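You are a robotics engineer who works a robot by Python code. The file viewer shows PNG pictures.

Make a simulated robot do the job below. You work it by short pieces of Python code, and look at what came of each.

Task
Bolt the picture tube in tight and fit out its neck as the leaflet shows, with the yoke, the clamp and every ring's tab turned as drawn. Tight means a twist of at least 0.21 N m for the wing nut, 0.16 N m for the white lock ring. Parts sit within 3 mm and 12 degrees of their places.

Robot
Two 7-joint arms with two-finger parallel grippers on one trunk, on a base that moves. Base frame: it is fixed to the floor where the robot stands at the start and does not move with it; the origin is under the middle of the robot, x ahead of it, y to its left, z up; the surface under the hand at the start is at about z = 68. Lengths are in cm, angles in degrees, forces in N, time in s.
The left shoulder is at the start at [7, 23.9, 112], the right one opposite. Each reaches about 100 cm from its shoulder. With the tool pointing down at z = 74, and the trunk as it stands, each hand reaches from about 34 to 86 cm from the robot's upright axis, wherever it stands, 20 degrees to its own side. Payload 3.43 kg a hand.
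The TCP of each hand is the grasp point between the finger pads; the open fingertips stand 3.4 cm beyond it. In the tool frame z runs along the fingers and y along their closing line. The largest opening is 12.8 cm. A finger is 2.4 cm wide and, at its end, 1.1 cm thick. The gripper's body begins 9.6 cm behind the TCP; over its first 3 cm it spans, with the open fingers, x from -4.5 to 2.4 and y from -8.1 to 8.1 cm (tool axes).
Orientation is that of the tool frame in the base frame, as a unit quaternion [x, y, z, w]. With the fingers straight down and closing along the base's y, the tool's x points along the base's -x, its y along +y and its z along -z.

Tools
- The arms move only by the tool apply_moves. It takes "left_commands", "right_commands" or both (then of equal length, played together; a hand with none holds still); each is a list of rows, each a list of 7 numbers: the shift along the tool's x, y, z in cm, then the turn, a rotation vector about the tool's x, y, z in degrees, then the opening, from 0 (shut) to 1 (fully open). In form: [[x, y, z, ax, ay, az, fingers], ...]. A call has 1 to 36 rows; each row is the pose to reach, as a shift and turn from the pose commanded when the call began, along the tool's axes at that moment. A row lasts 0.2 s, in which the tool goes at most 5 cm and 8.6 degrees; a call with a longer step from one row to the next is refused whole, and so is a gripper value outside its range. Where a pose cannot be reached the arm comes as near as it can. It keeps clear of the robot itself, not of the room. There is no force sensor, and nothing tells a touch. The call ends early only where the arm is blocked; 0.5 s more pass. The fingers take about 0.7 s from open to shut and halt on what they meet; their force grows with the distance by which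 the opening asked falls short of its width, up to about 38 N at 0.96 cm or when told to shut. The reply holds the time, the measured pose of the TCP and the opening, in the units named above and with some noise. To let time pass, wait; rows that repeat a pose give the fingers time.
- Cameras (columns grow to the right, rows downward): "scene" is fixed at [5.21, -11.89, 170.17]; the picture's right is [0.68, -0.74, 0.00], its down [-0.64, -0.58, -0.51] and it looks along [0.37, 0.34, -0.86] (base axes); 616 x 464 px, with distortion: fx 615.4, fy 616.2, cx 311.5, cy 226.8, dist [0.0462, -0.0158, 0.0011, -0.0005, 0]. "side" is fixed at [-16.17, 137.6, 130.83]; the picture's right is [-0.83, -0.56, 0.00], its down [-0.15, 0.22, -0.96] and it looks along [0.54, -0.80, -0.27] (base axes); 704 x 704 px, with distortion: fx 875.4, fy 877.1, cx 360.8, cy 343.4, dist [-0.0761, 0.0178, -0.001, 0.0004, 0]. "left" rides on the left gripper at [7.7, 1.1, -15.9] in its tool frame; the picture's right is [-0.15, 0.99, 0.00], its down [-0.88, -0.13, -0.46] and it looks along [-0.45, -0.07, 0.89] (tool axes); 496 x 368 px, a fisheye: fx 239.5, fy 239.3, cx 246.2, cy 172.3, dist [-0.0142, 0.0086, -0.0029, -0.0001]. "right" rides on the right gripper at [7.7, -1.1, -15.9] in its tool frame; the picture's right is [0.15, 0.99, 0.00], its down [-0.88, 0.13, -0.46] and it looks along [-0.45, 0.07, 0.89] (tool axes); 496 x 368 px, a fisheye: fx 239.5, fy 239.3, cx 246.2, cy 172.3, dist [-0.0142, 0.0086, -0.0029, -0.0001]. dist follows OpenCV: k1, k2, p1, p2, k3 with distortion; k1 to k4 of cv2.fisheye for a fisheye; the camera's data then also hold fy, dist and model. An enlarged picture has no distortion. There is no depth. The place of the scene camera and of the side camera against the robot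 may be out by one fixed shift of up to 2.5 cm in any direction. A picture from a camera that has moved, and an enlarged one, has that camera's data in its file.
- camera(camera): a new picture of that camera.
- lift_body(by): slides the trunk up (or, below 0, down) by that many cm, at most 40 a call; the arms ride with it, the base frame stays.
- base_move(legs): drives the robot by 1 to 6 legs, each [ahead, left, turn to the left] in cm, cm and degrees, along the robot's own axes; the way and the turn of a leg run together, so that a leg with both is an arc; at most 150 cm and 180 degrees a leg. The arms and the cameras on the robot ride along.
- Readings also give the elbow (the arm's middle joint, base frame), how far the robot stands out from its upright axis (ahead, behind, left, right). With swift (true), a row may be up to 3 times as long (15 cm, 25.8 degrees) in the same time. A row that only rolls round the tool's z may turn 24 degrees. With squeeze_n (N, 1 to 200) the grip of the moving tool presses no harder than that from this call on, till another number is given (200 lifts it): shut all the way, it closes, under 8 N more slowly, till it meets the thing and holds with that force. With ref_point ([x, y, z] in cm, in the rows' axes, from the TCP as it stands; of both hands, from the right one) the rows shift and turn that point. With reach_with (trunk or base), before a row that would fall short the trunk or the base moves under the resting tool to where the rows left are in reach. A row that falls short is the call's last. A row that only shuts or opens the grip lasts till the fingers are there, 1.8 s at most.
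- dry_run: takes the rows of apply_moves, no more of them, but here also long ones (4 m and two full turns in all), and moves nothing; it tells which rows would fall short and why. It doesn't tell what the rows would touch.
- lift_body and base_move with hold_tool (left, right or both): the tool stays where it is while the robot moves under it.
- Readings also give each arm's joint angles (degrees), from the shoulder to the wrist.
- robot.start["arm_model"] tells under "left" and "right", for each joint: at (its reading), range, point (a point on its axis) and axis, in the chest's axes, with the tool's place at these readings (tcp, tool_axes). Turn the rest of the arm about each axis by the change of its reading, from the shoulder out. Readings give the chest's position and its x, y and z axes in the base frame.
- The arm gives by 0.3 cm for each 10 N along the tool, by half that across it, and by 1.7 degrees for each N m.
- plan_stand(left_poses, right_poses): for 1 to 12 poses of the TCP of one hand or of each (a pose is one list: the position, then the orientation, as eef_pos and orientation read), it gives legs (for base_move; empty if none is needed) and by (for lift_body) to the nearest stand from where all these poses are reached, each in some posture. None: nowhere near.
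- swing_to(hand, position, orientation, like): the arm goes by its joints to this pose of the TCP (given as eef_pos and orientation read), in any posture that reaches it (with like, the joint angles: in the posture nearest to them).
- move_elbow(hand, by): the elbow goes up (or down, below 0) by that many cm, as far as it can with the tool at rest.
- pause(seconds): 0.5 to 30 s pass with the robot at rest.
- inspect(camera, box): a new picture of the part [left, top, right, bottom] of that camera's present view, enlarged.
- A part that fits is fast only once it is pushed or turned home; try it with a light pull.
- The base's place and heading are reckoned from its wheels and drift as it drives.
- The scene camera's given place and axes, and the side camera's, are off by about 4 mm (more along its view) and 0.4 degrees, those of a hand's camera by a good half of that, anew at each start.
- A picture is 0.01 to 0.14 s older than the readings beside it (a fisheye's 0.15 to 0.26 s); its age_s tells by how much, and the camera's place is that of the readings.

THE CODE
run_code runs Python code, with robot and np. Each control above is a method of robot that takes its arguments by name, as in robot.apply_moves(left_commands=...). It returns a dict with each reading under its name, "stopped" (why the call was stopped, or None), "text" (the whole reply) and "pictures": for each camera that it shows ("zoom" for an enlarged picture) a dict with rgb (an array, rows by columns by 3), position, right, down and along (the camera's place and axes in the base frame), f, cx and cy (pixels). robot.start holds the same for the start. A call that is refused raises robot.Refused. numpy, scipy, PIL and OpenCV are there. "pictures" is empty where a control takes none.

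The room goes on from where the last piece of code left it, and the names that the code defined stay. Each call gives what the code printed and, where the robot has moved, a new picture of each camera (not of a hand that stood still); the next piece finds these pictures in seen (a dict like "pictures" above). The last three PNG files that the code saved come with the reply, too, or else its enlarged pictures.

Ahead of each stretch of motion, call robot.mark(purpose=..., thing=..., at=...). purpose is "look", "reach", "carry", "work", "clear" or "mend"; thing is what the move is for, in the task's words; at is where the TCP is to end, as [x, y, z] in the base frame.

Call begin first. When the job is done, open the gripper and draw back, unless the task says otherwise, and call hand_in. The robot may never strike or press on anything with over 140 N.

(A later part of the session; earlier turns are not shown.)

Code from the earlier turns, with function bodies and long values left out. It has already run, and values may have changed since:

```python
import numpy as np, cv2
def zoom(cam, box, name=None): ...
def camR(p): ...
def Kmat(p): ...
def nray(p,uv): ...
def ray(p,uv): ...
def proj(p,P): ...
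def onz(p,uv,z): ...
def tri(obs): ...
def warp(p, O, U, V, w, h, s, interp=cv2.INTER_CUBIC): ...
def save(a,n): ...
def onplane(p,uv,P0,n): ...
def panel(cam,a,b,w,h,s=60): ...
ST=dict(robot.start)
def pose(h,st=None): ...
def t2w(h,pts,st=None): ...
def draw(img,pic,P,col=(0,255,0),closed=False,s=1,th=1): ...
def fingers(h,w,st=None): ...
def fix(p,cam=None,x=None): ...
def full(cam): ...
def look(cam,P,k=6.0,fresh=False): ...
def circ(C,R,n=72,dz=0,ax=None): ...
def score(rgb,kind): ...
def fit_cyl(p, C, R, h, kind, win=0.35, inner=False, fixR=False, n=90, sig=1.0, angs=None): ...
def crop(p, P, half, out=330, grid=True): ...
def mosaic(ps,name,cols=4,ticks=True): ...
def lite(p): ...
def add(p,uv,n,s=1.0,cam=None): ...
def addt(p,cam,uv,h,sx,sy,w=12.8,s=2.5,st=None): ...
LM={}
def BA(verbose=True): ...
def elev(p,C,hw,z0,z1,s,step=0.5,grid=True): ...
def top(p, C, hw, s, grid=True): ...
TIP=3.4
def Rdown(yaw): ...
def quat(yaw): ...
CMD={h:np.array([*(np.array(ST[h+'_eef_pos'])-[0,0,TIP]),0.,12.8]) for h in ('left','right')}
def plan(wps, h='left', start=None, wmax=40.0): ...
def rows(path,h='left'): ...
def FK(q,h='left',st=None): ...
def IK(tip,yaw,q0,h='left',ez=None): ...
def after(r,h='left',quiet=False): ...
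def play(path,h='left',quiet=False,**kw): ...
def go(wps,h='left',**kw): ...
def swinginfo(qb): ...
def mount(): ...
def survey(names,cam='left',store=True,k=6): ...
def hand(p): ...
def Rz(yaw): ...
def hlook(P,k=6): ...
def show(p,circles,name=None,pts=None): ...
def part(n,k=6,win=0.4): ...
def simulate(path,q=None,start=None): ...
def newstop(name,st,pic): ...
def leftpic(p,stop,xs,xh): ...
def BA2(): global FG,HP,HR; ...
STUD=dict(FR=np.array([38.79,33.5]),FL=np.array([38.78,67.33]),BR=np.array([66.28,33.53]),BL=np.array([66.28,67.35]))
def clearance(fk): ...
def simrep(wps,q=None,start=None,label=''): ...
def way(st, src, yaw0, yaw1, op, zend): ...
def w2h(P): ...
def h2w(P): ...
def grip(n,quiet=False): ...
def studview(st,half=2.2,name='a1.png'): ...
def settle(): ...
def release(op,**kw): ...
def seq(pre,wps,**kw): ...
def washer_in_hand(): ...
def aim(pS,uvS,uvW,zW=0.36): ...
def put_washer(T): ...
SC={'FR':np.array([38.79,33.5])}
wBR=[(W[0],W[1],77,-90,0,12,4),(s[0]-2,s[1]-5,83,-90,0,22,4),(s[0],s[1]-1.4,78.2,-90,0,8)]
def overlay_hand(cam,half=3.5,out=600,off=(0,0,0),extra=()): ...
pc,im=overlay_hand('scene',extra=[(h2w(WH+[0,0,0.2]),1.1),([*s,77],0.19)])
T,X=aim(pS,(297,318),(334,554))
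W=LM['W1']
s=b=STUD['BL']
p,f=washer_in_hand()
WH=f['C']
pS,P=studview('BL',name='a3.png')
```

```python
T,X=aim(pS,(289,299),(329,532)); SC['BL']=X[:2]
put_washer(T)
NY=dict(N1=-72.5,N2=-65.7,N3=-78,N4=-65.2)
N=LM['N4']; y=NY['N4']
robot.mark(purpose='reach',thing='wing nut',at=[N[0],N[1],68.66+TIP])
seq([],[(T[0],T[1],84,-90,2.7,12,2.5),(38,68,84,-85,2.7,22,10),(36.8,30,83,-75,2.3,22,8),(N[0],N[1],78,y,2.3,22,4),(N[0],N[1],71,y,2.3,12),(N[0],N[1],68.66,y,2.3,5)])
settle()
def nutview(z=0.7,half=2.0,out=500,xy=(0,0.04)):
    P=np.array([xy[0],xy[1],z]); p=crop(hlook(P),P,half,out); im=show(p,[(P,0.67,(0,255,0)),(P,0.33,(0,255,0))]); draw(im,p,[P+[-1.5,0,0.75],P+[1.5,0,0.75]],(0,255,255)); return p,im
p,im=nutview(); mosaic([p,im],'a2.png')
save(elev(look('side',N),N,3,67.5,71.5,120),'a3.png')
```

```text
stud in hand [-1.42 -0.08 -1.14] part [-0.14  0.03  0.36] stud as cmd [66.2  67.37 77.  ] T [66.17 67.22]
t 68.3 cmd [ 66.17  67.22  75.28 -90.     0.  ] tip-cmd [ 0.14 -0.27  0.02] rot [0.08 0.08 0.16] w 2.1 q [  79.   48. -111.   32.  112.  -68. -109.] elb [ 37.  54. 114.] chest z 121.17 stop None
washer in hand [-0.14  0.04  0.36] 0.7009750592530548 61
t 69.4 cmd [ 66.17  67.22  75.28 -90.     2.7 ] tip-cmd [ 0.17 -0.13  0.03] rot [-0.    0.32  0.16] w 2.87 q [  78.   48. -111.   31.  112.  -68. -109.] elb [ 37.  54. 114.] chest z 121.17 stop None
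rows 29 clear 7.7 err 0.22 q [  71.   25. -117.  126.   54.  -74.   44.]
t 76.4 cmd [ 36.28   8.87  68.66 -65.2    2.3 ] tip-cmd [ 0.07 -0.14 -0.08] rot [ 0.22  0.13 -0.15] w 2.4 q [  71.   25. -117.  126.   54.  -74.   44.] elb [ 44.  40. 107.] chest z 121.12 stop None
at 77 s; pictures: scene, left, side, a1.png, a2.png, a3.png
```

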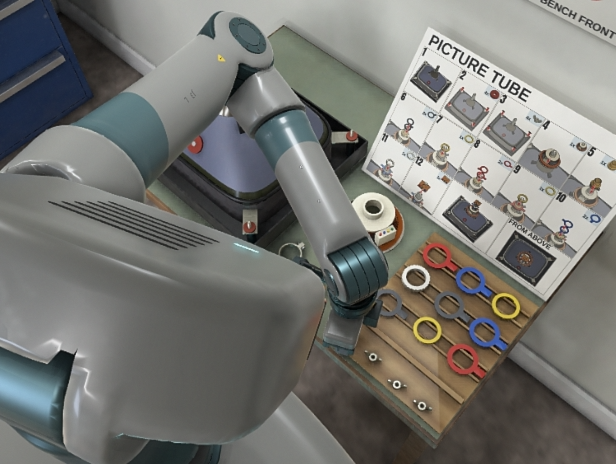

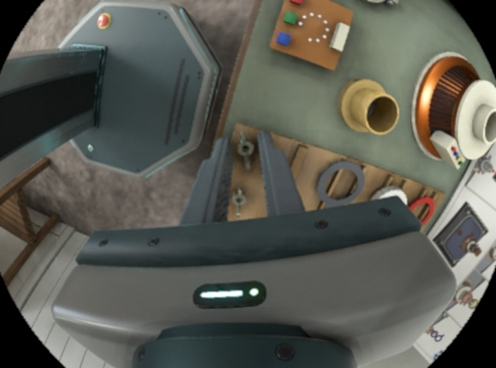

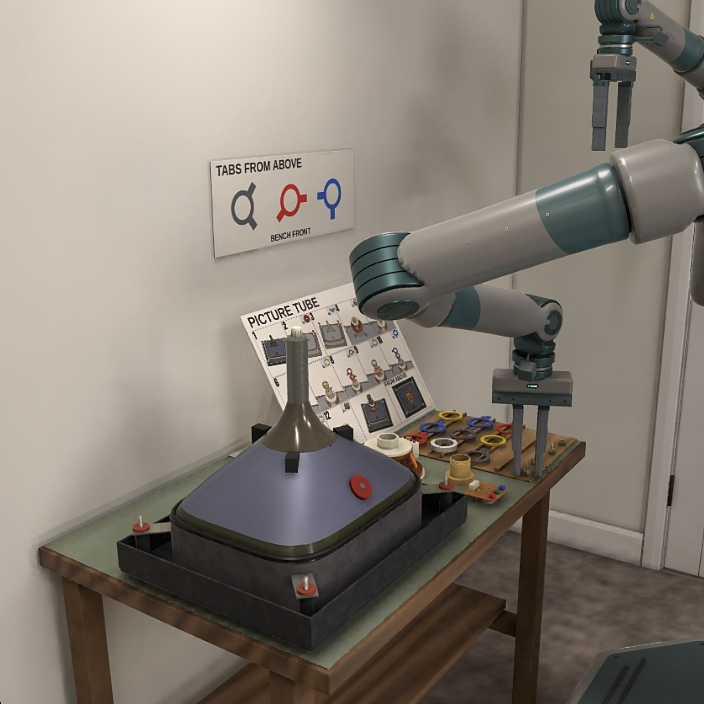

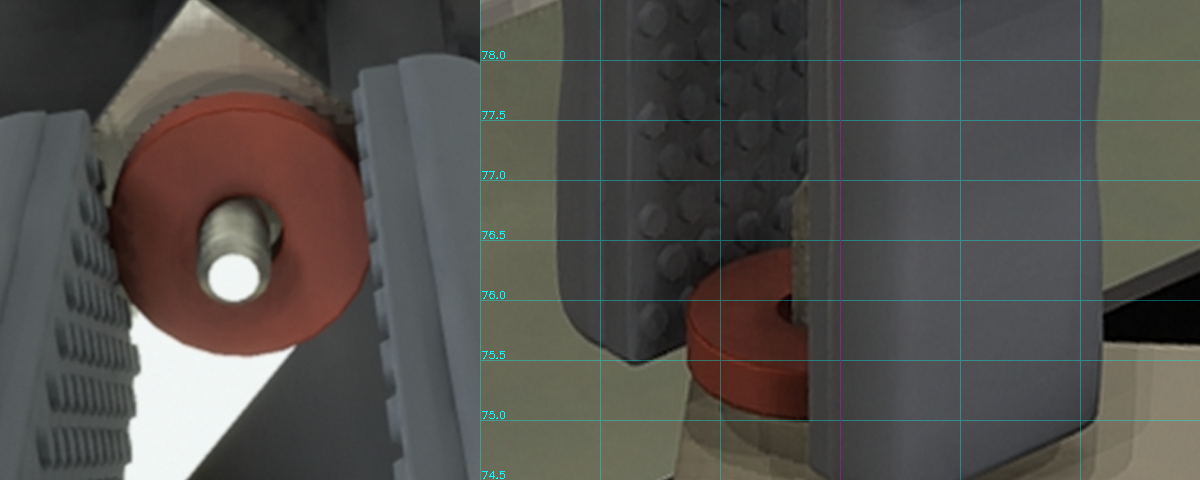

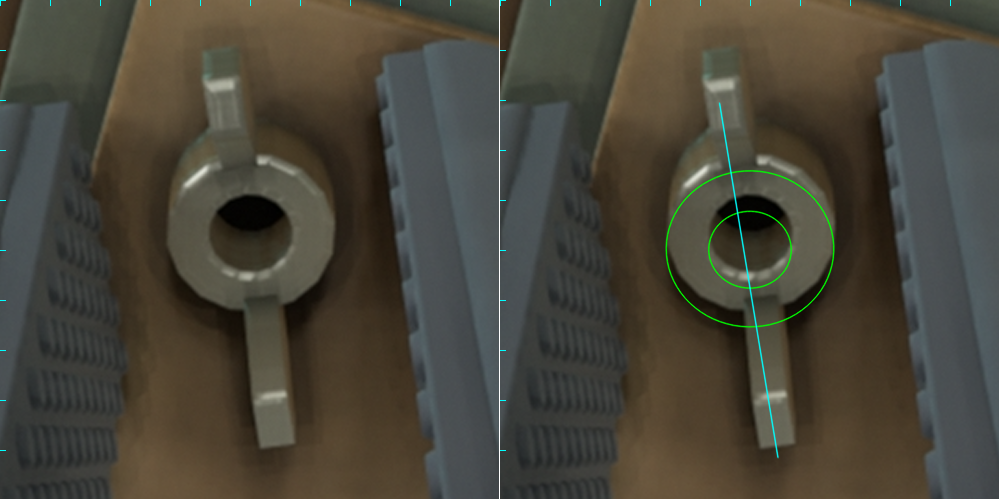

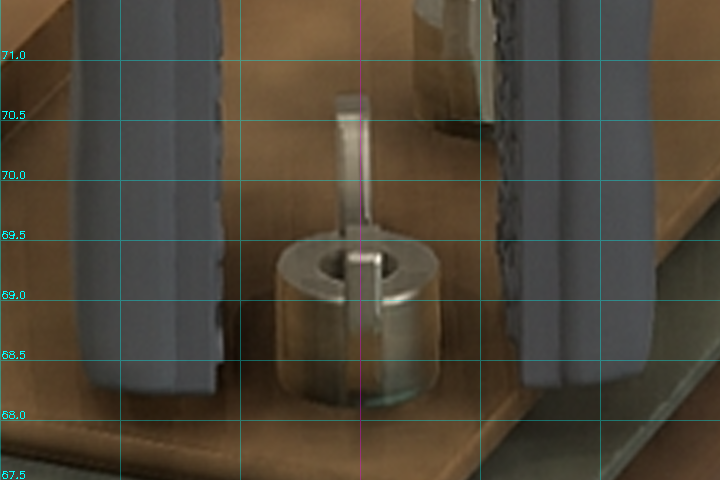

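```python
d=Rz(y)@np.array([-0.08,0.0,0]); c=CMD['left'].copy(); c[:2]+=d[:2]; c[2]-=0.06
play([c,[*c[:4],0]],squeeze_n=20)
p,im=nutview(); ims=[im]
s=SC['FR']; Y0=88.
robot.mark(purpose='carry',thing='wing nut',at=[s[0],s[1],77+TIP])
hv=s+(Rz(Y0)@[1.1,0,0])[:2]
seq([],[(c[0],c[1],76,y+8,0,10,3),(hv[0],hv[1],81,Y0-10,0,22,2),(hv[0],hv[1],78.4,Y0,0,8)]); settle()
p,im=nutview(); ims.append(im); mosaic(ims,'a2.png')
pS,P=studview('FR'); print(P)
save(elev(look('side',[*s,77]),[*s,77],3.5,74.5,81,100),'a3.png')
```

```text
t 77.9 cmd [ 36.25   8.95  68.6  -65.2    0.  ] tip-cmd [-0.02 -0.21  0.02] rot [ 0.06  0.1  -0.15] w 1.28 q [  71.   26. -117.  126.   54.  -74.   44.] elb [ 44.  40. 107.] chest z 121.12 stop None
rows 23 clear 7.7 err 0.00 q [ 68.  70. -95. 134.  66. -77. 154.]
t 83.3 cmd [38.83 34.6  78.4  88.    0.  ] tip-cmd [-0.07 -0.05  0.02] rot [ 0.08 -0.08 -0.11] w 1.28 q [ 69.  71. -96. 134.  66. -77. 155.] elb [ 23.  63. 115.] chest z 121.08 stop None
[-1.1   0.   -1.34]
at 84 s; pictures: scene, left, side, a2.png, a1.png, a3.png
```

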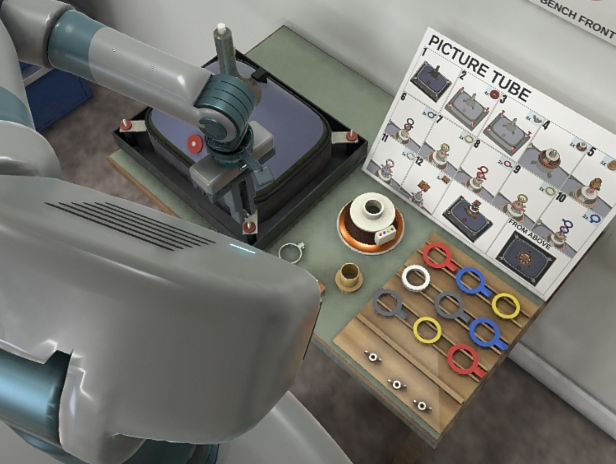

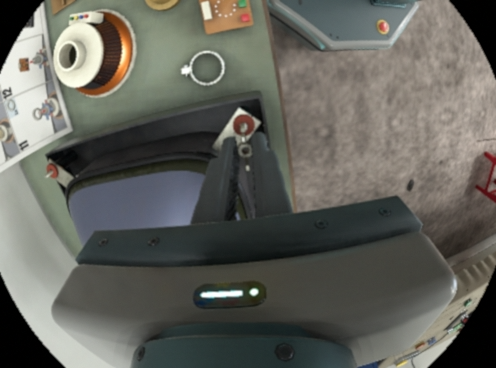

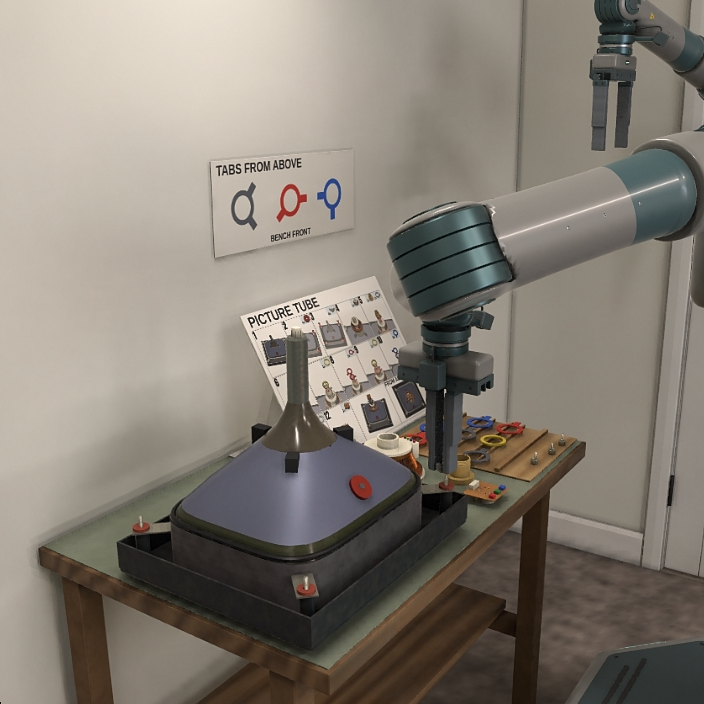

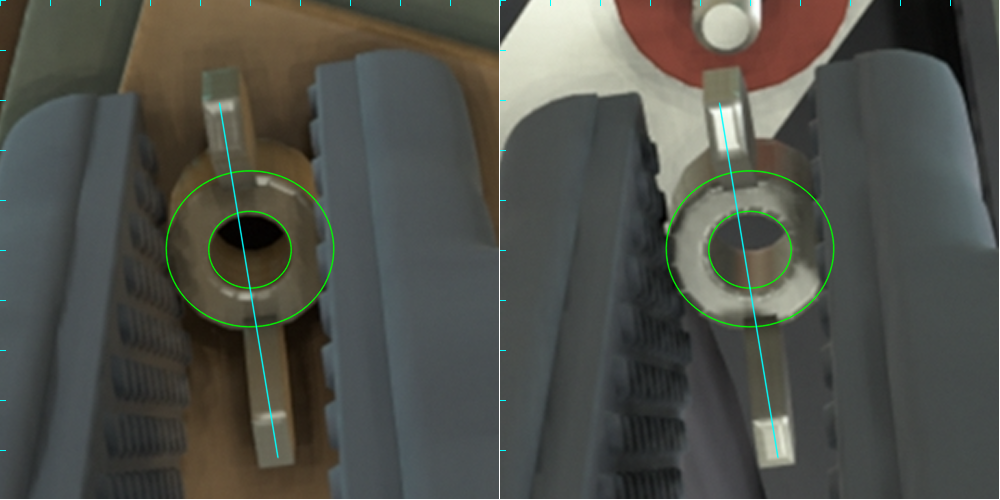

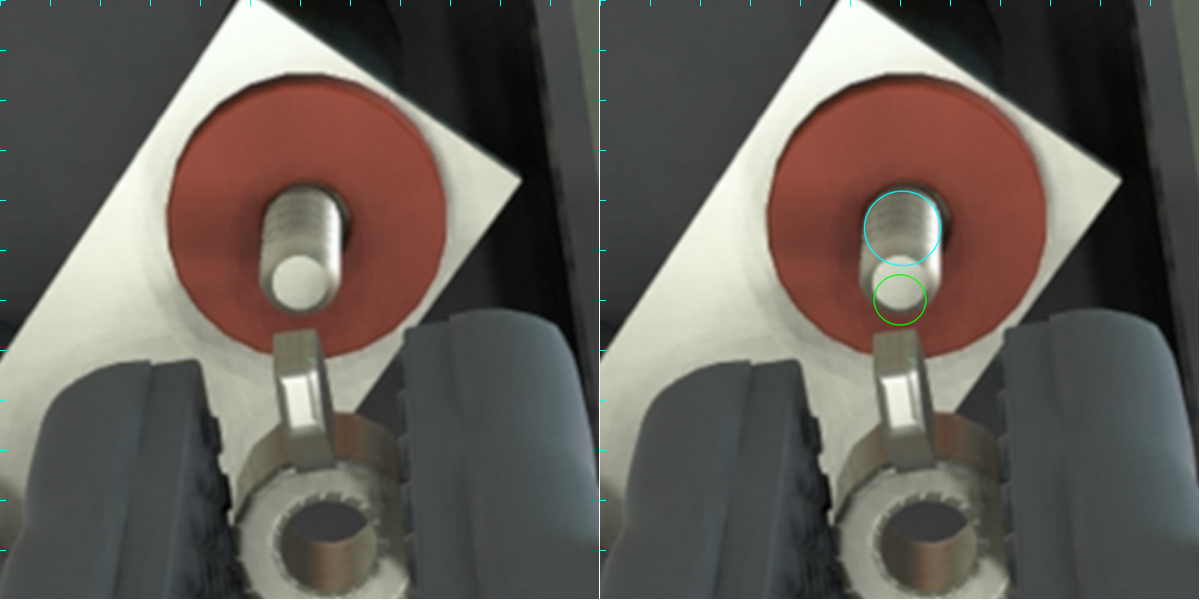

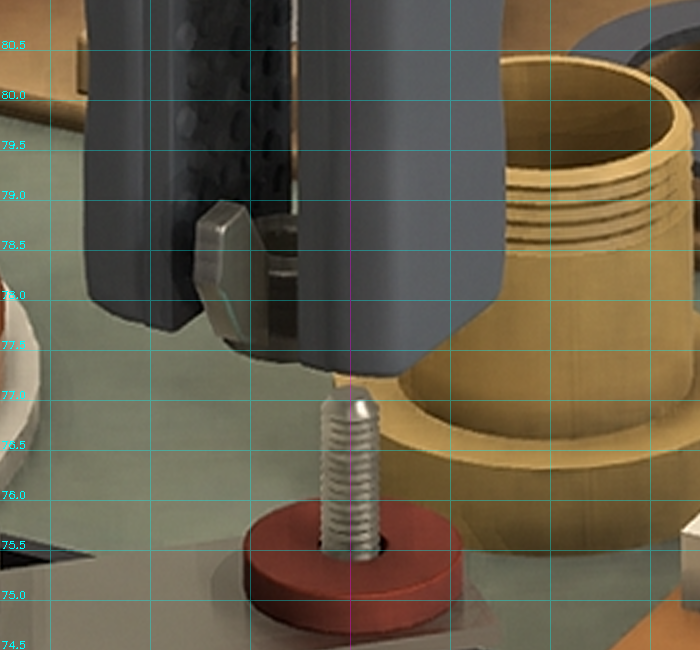

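```python
DZ=0.02
T,X=aim(pS,(300,282),(327,522),0.22)
robot.mark(purpose='work',thing='wing nut',at=[T[0],T[1],76.75+TIP])
go([(T[0],T[1],77.75,Y0,0,4,0.3),(T[0],T[1],76.75,Y0,0,1.5)]); settle()
def nutcheck(st,cam='side',name='a1.png'):
    s=STUD[st]; p,im=nutview(out=600); 
    e=elev(look(cam,[*s,76.5]),[*s,77],3,74.5,79.5,120) if cam=='side' else crop(look(cam,[*s,76.5]),[*s,76.5],3,600)['rgb']
    save(np.hstack([im,e]),name)
nutcheck('FR')
```

```text
stud in hand [-1.21  0.02 -1.42] part [0.05 0.03 0.22] stud as cmd [38.77 33.39 77.  ] T [38.8  33.35]
t 85.4 cmd [38.8  33.35 76.75 88.    0.  ] tip-cmd [-0.12 -0.01  0.12] rot [ 0.08 -0.08 -0.11] w 1.28 q [ 67.  68. -97. 134.  64. -76. 157.] elb [ 24.  62. 113.] chest z 121.08 stop None
at 86 s; pictures: scene, left, side, a1.png
```

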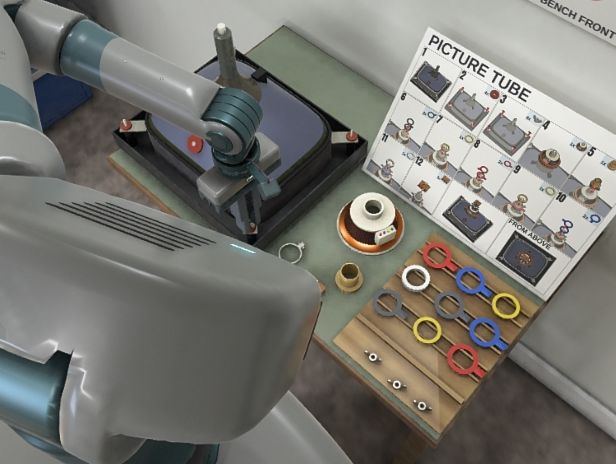

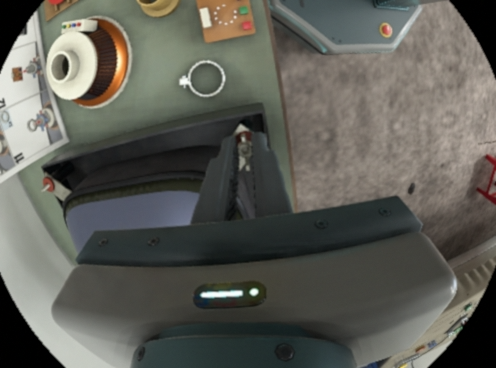

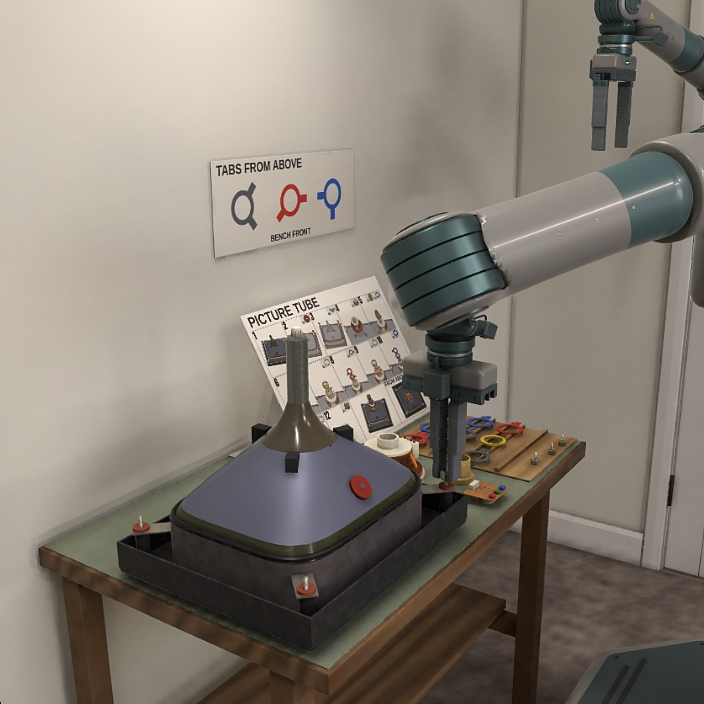

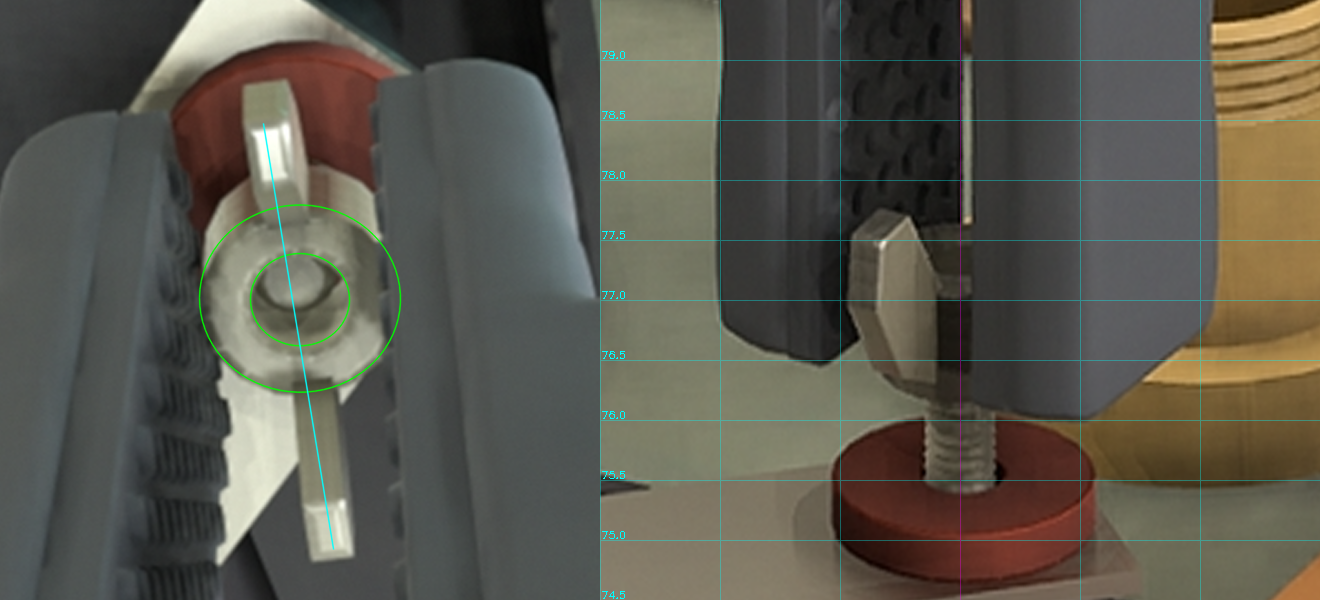

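```python
go([(T[0],T[1],76.25,Y0,0,1.5)]); settle(); nutcheck('FR')
```

```text
t 86.5 cmd [38.8  33.35 76.25 88.    0.  ] tip-cmd [ 0.02 -0.08  0.01] rot [ 0.    0.   -0.11] w 1.28 q [ 66.  68. -97. 133.  63. -76. 157.] elb [ 24.  63. 113.] chest z 121.08 stop None
at 87 s; pictures: scene, left, side, a1.png
```

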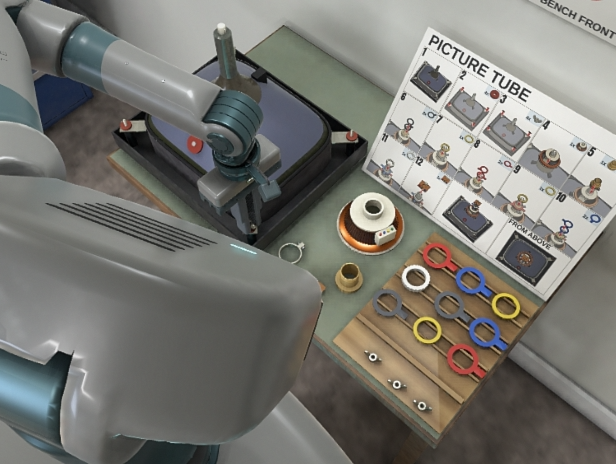

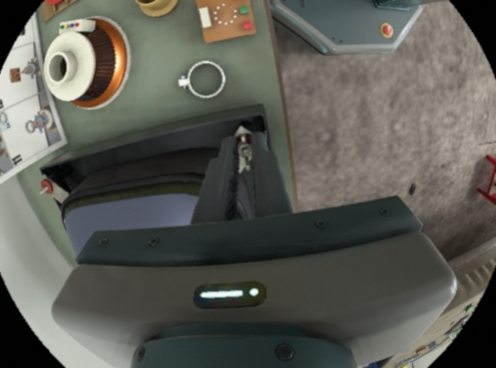

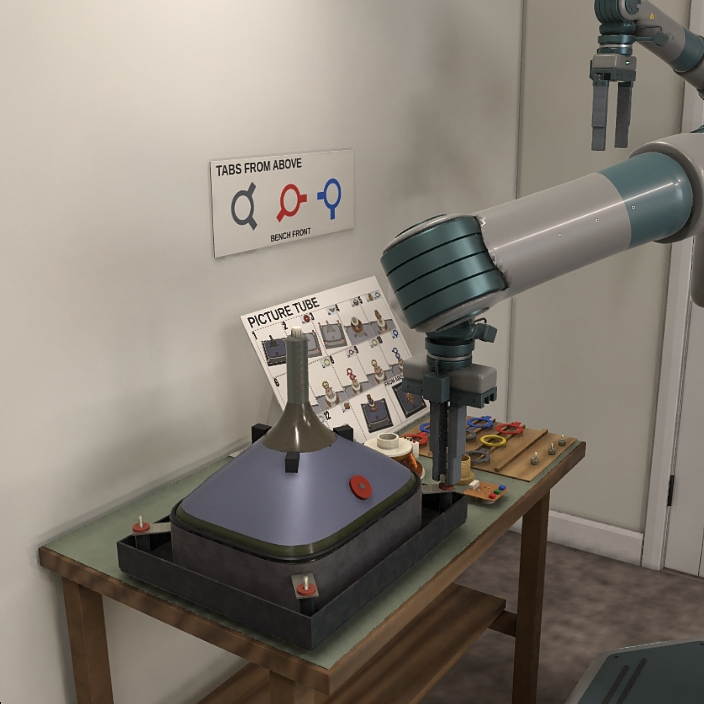

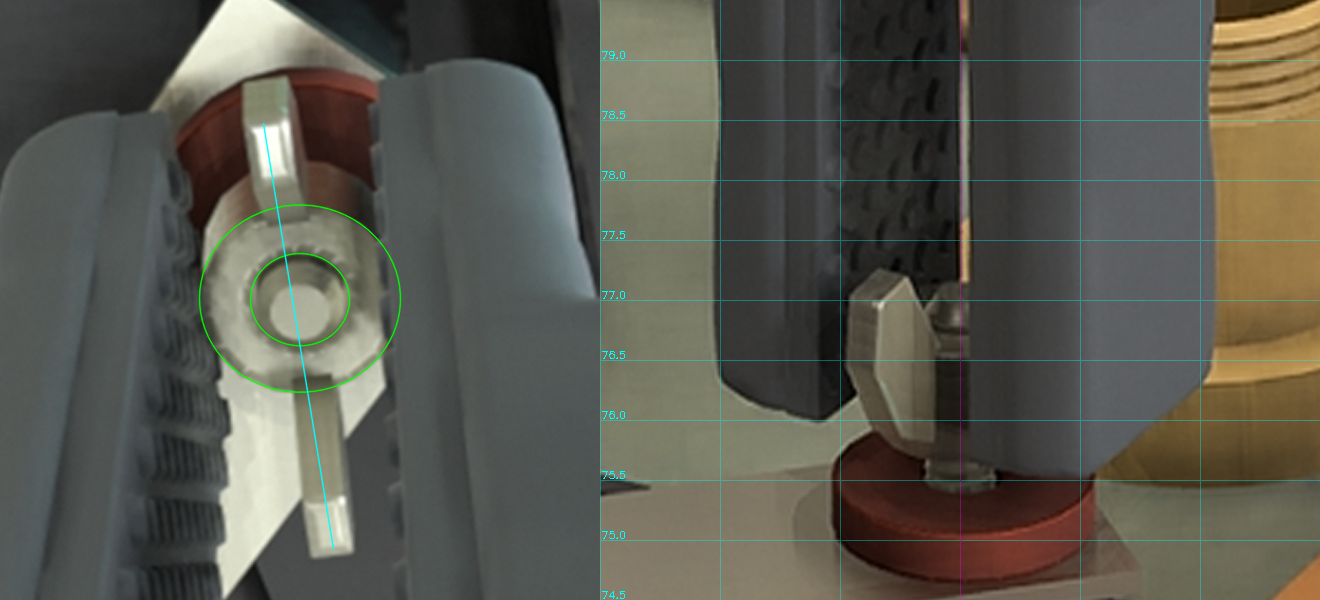

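```python
go([(T[0],T[1],75.85,Y0,0,1.5)]); settle(); nutcheck('FR')
```

```text
t 87.7 cmd [38.8  33.35 75.85 88.    0.  ] tip-cmd [ 0.03 -0.07  0.4 ] rot [ 0.24  0.08 -0.11] w 1.28 q [ 66.  68. -97. 133.  63. -76. 157.] elb [ 24.  62. 113.] chest z 121.02 stop None
at 88 s; pictures: scene, side, a1.png
```

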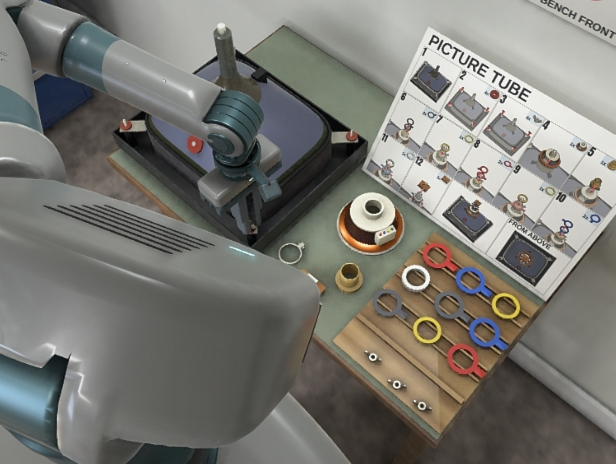

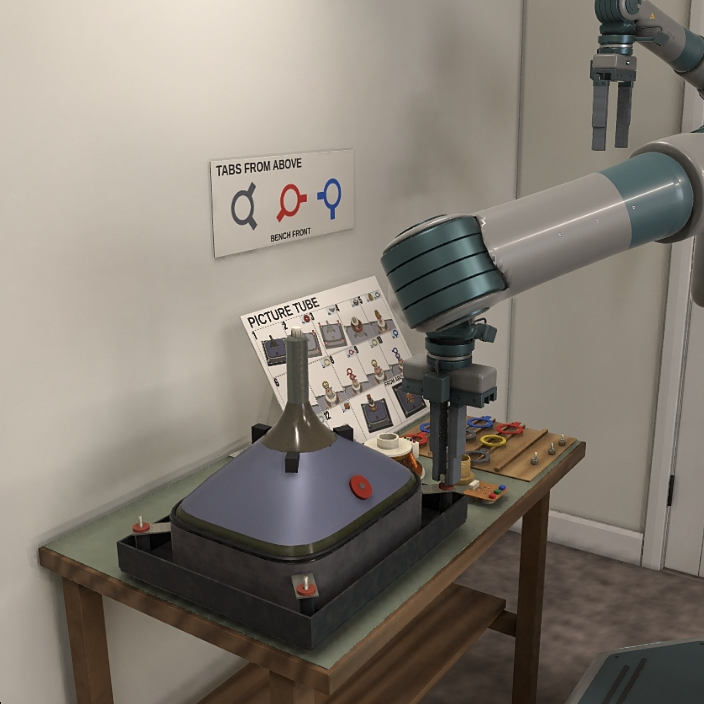

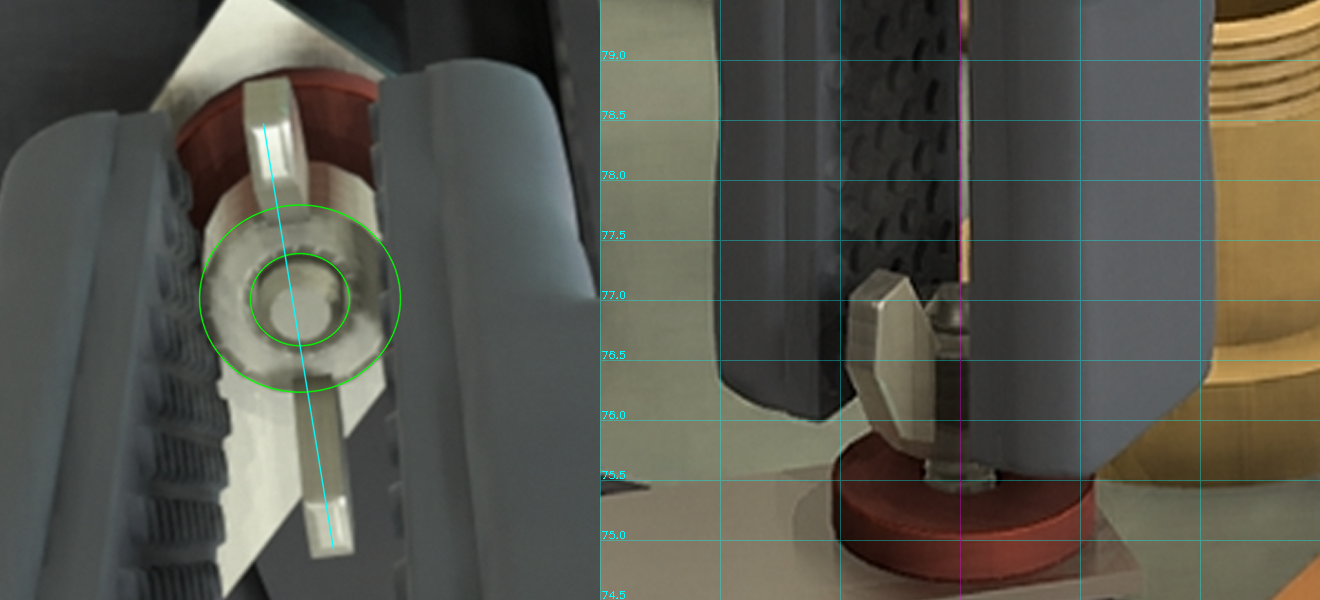

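```python
def roll(dy,op=None,step=23.0):
    c=CMD['left'].copy(); n=int(np.ceil(abs(dy)/step))+1
    w=np.ones(n); 
    if n>2: w[0]=w[-1]=0.5
    ys=c[3]+dy*np.cumsum(w)/w.sum()
    return [[c[0],c[1],c[2],yy,c[4] if op is None else op] for yy in ys]
path=roll(-320); print(robot.dry_run(left_commands=rows(path))['text'])
r=play(path); print([l for l in r['text'].split('\n') if 'allow' in l]); settle(); nutcheck('FR')
```

```text
every row is in reach
t 91.7 cmd [  38.8    33.35   75.85 -232.      0.  ] tip-cmd [ 0.1  -0.03  0.01] rot [0.1  0.21 0.15] w 1.21 q [  92.   63. -129.  133.   63.  -63. -156.] elb [ 29.  61. 120.] chest z 120.92 stop None
["left joints allow a turn about the tool's z of: [20.0, -340.0]"]
at 92 s; pictures: scene, left, side, a1.png
```

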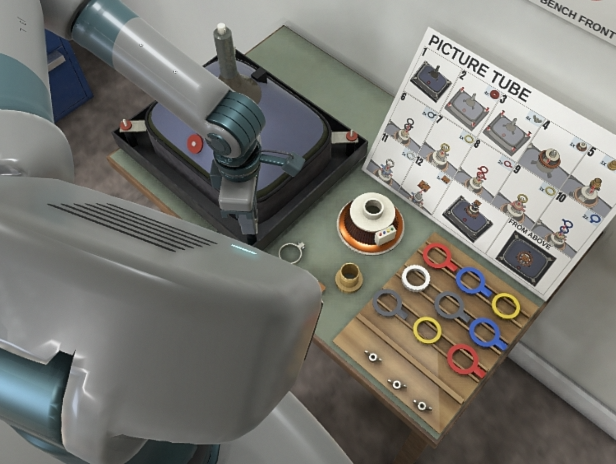

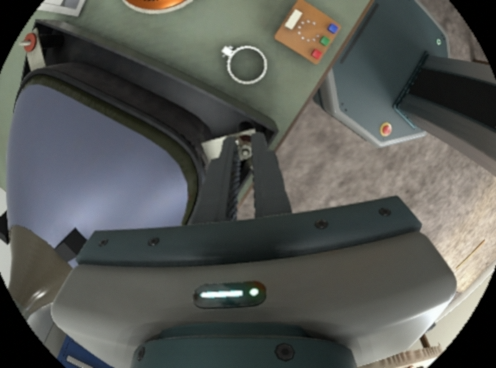

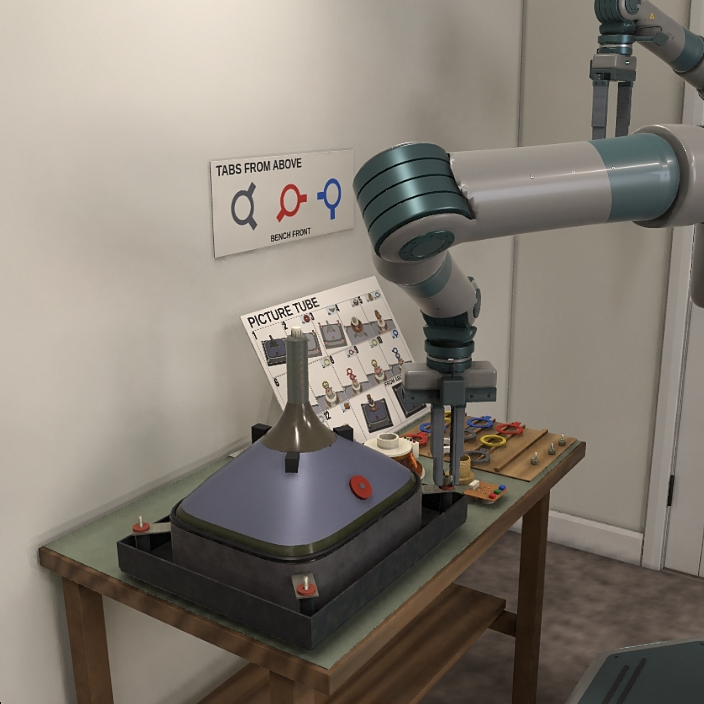

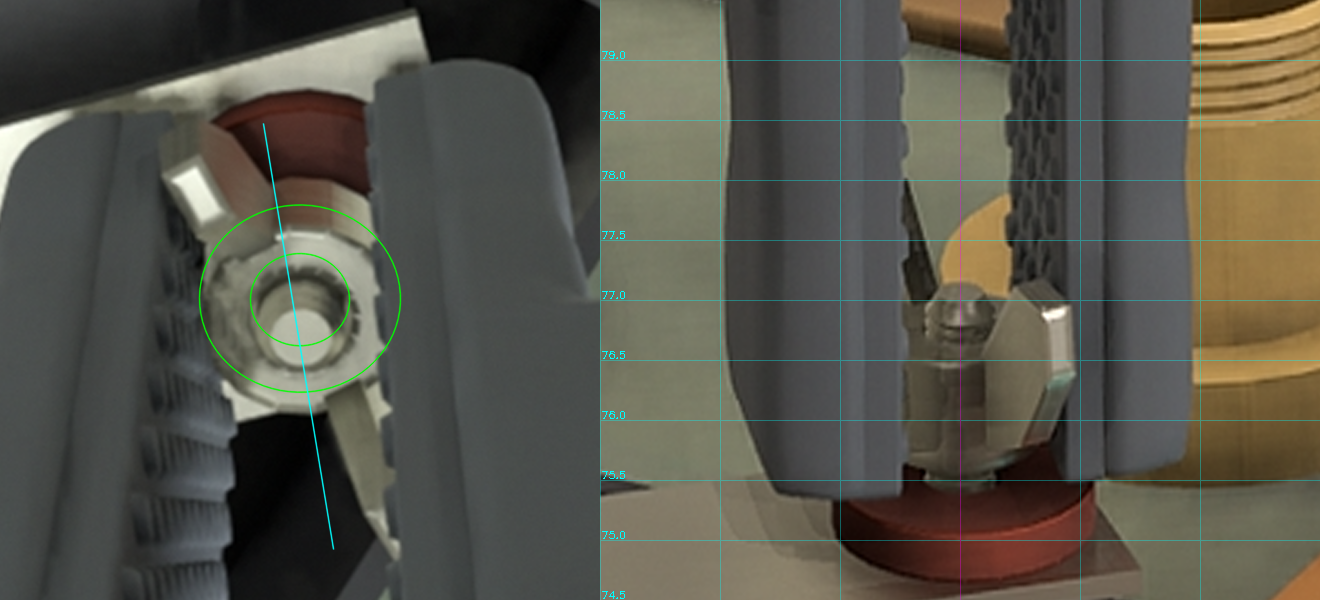

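```python
e0=elev(look('side',[*s,76.5]),[*s,77],2,75,78,200,step=0.25)
c=CMD['left'].copy(); c[4]=3.5; play([c])
path=roll(200); play(path); settle()
e1=elev(look('side',[*s,76.5]),[*s,77],2,75,78,200,step=0.25)
save(np.hstack([e0,e1]),'a2.png'); nutcheck('FR')
```

```text
t 92.7 cmd [  38.8    33.35   75.85 -232.      3.5 ] tip-cmd [-0.05 -0.12  0.1 ] rot [0.15 0.31 0.15] w 3.51 q [  92.   63. -129.  133.   63.  -63. -156.] elb [ 29.  61. 120.] chest z 120.92 stop None
t 95.4 cmd [ 38.8   33.35  75.85 -32.     3.5 ] tip-cmd [ 0.05 -0.   -0.16] rot [-0.08  0.14  0.09] w 3.51 q [  70.   67. -103.  132.   62.  -73.   38.] elb [ 25.  62. 114.] chest z 121.4 stop None
at 96 s; pictures: scene, left, side, a2.png, a1.png
```

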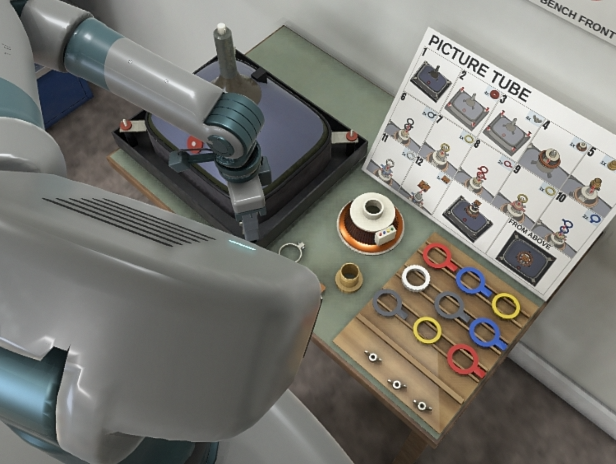

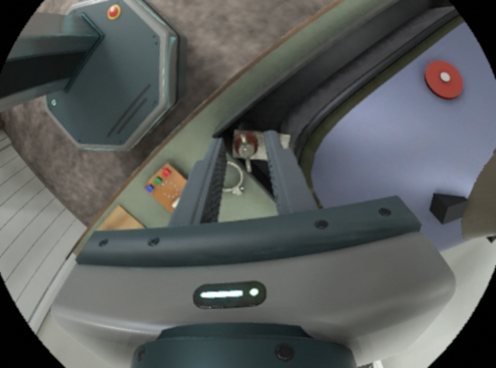

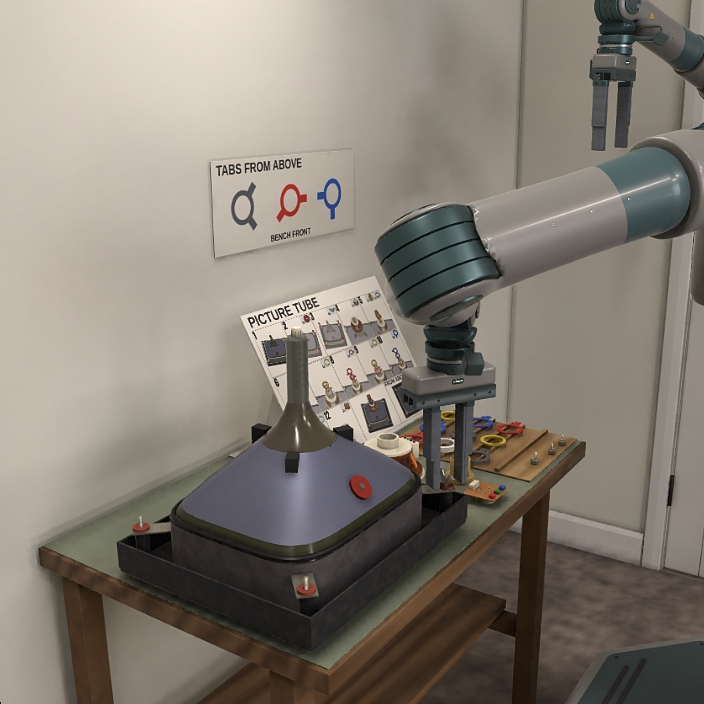

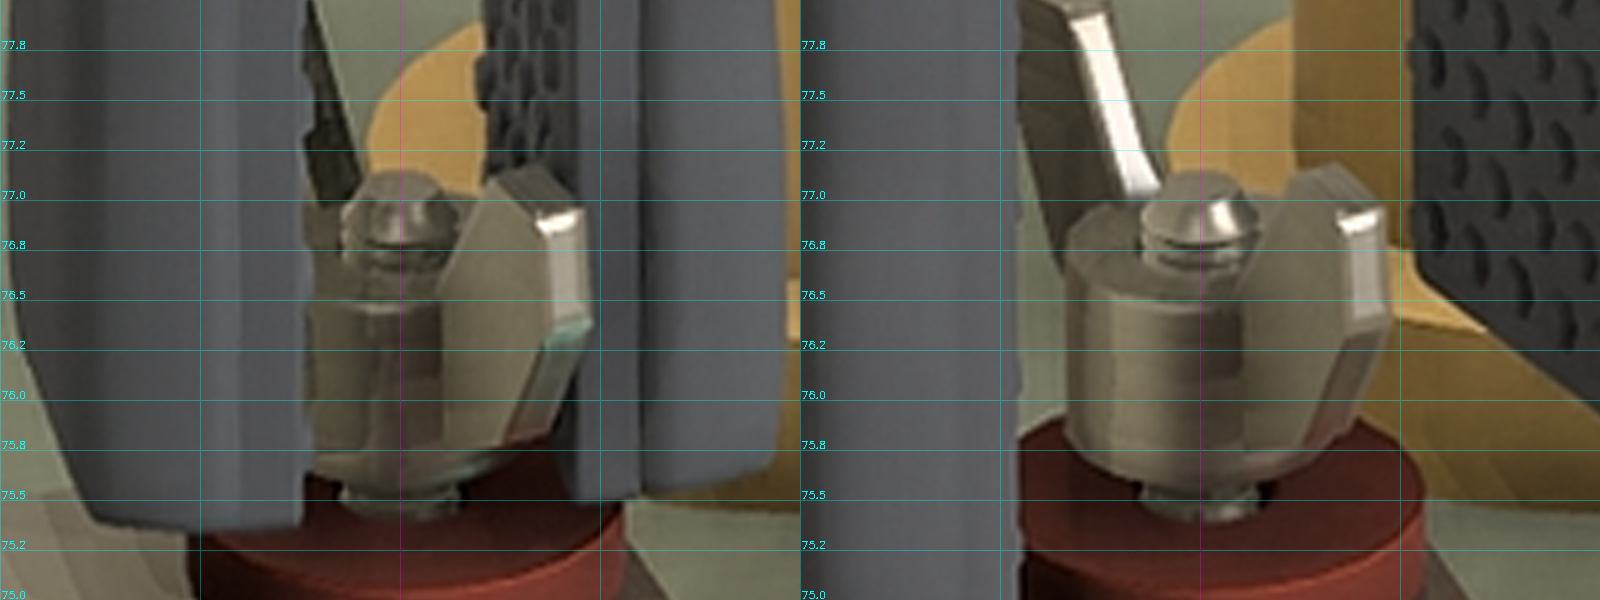

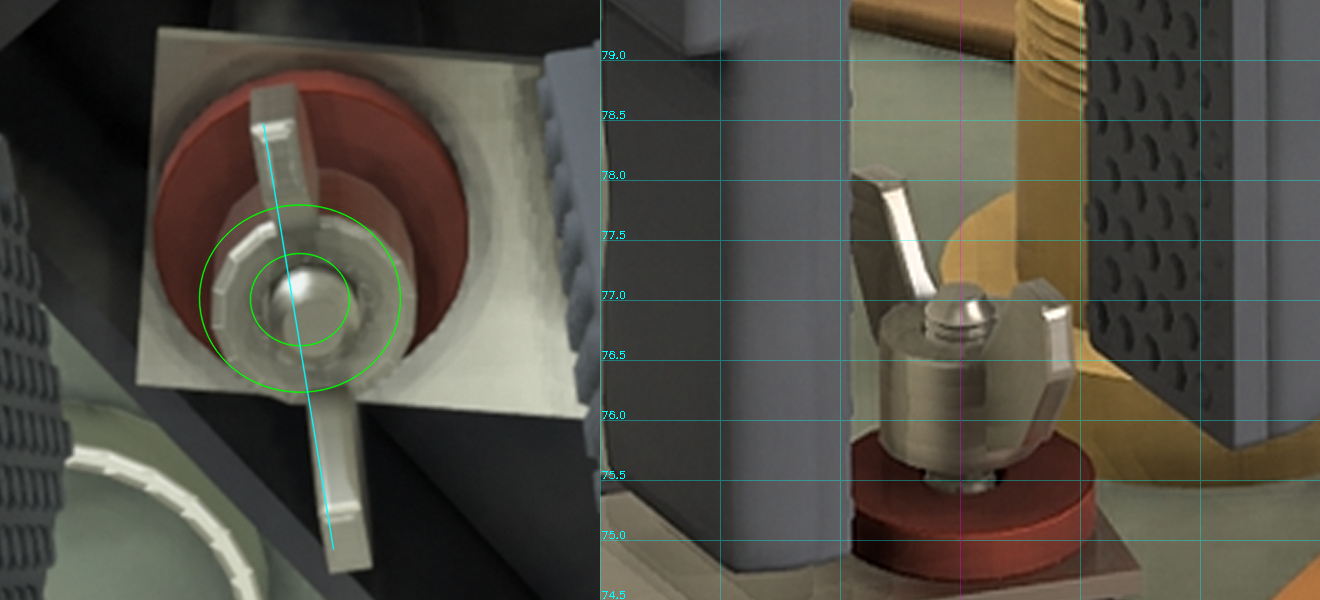

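```python
def wingview(z,name=None):
    P=np.array([0,0.04,z]); return top(hlook(P),P,2,100)
c=CMD['left'].copy(); c[:2]+=(Rz(c[3])@[0.05,0.08,0])[:2]; 
play([[*c[:4],0]],squeeze_n=16); play(roll(-190)); v1=wingview(1.5)
c=CMD['left'].copy(); c[4]=3.5; play([c]); play(roll(190))
v2=wingview(1.5)
grip(16); play(roll(-190)); settle(); v3=wingview(1.4)
mosaic([v1,v2,v3],'a1.png',ticks=False)
save(elev(look('side',[*s,76.5]),[*s,77],2,75,78,200,step=0.25),'a2.png')
```

```text
t 97.7 cmd [ 38.88  33.39  75.85 -32.     0.  ] tip-cmd [ 0.02 -0.03 -0.05] rot [0.   0.   0.09] w 1.28 q [  71.   67. -104.  132.   62.  -73.   39.] elb [ 25.  62. 114.] chest z 121.44 stop None
t 100.3 cmd [  38.88   33.39   75.85 -222.      0.  ] tip-cmd [-0.24  0.12 -0.08] rot [ 0.35  0.6  -0.31] w 1.22 q [  89.   64. -126.  132.   63.  -64. -147.] elb [ 28.  61. 119.] chest z 121.02 stop None
t 101.0 cmd [  38.88   33.39   75.85 -222.      3.5 ] tip-cmd [ 0.07 -0.03 -0.09] rot [0.02 0.36 0.06] w 3.53 q [  90.   64. -126.  132.   63.  -64. -147.] elb [ 28.  61. 119.] chest z 121.02 stop None
t 103.4 cmd [ 38.88  33.39  75.85 -32.     3.5 ] tip-cmd [ 0.04 -0.03 -0.08] rot [-0.11  0.03  0.09] w 3.53 q [  71.   67. -104.  132.   62.  -73.   38.] elb [ 25.  62. 114.] chest z 121.34 stop None
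t 105.7 cmd [ 38.88  33.39  75.85 -32.     0.  ] tip-cmd [-0.07 -0.   -0.11] rot [-0.05  0.25 -0.05] w 1.31 q [  71.   67. -104.  132.   63.  -73.   38.] elb [ 25.  62. 114.] chest z 121.34 stop None
t 108.3 cmd [  38.88   33.39   75.85 -222.      0.  ] tip-cmd [-0.21  0.19 -0.09] rot [ 0.19  0.17 -0.31] w 1.23 q [  90.   64. -127.  133.   63.  -64. -147.] elb [ 28.  62. 119.] chest z 120.76 stop None
at 109 s; pictures: scene, left, side, a1.png, a2.png
```

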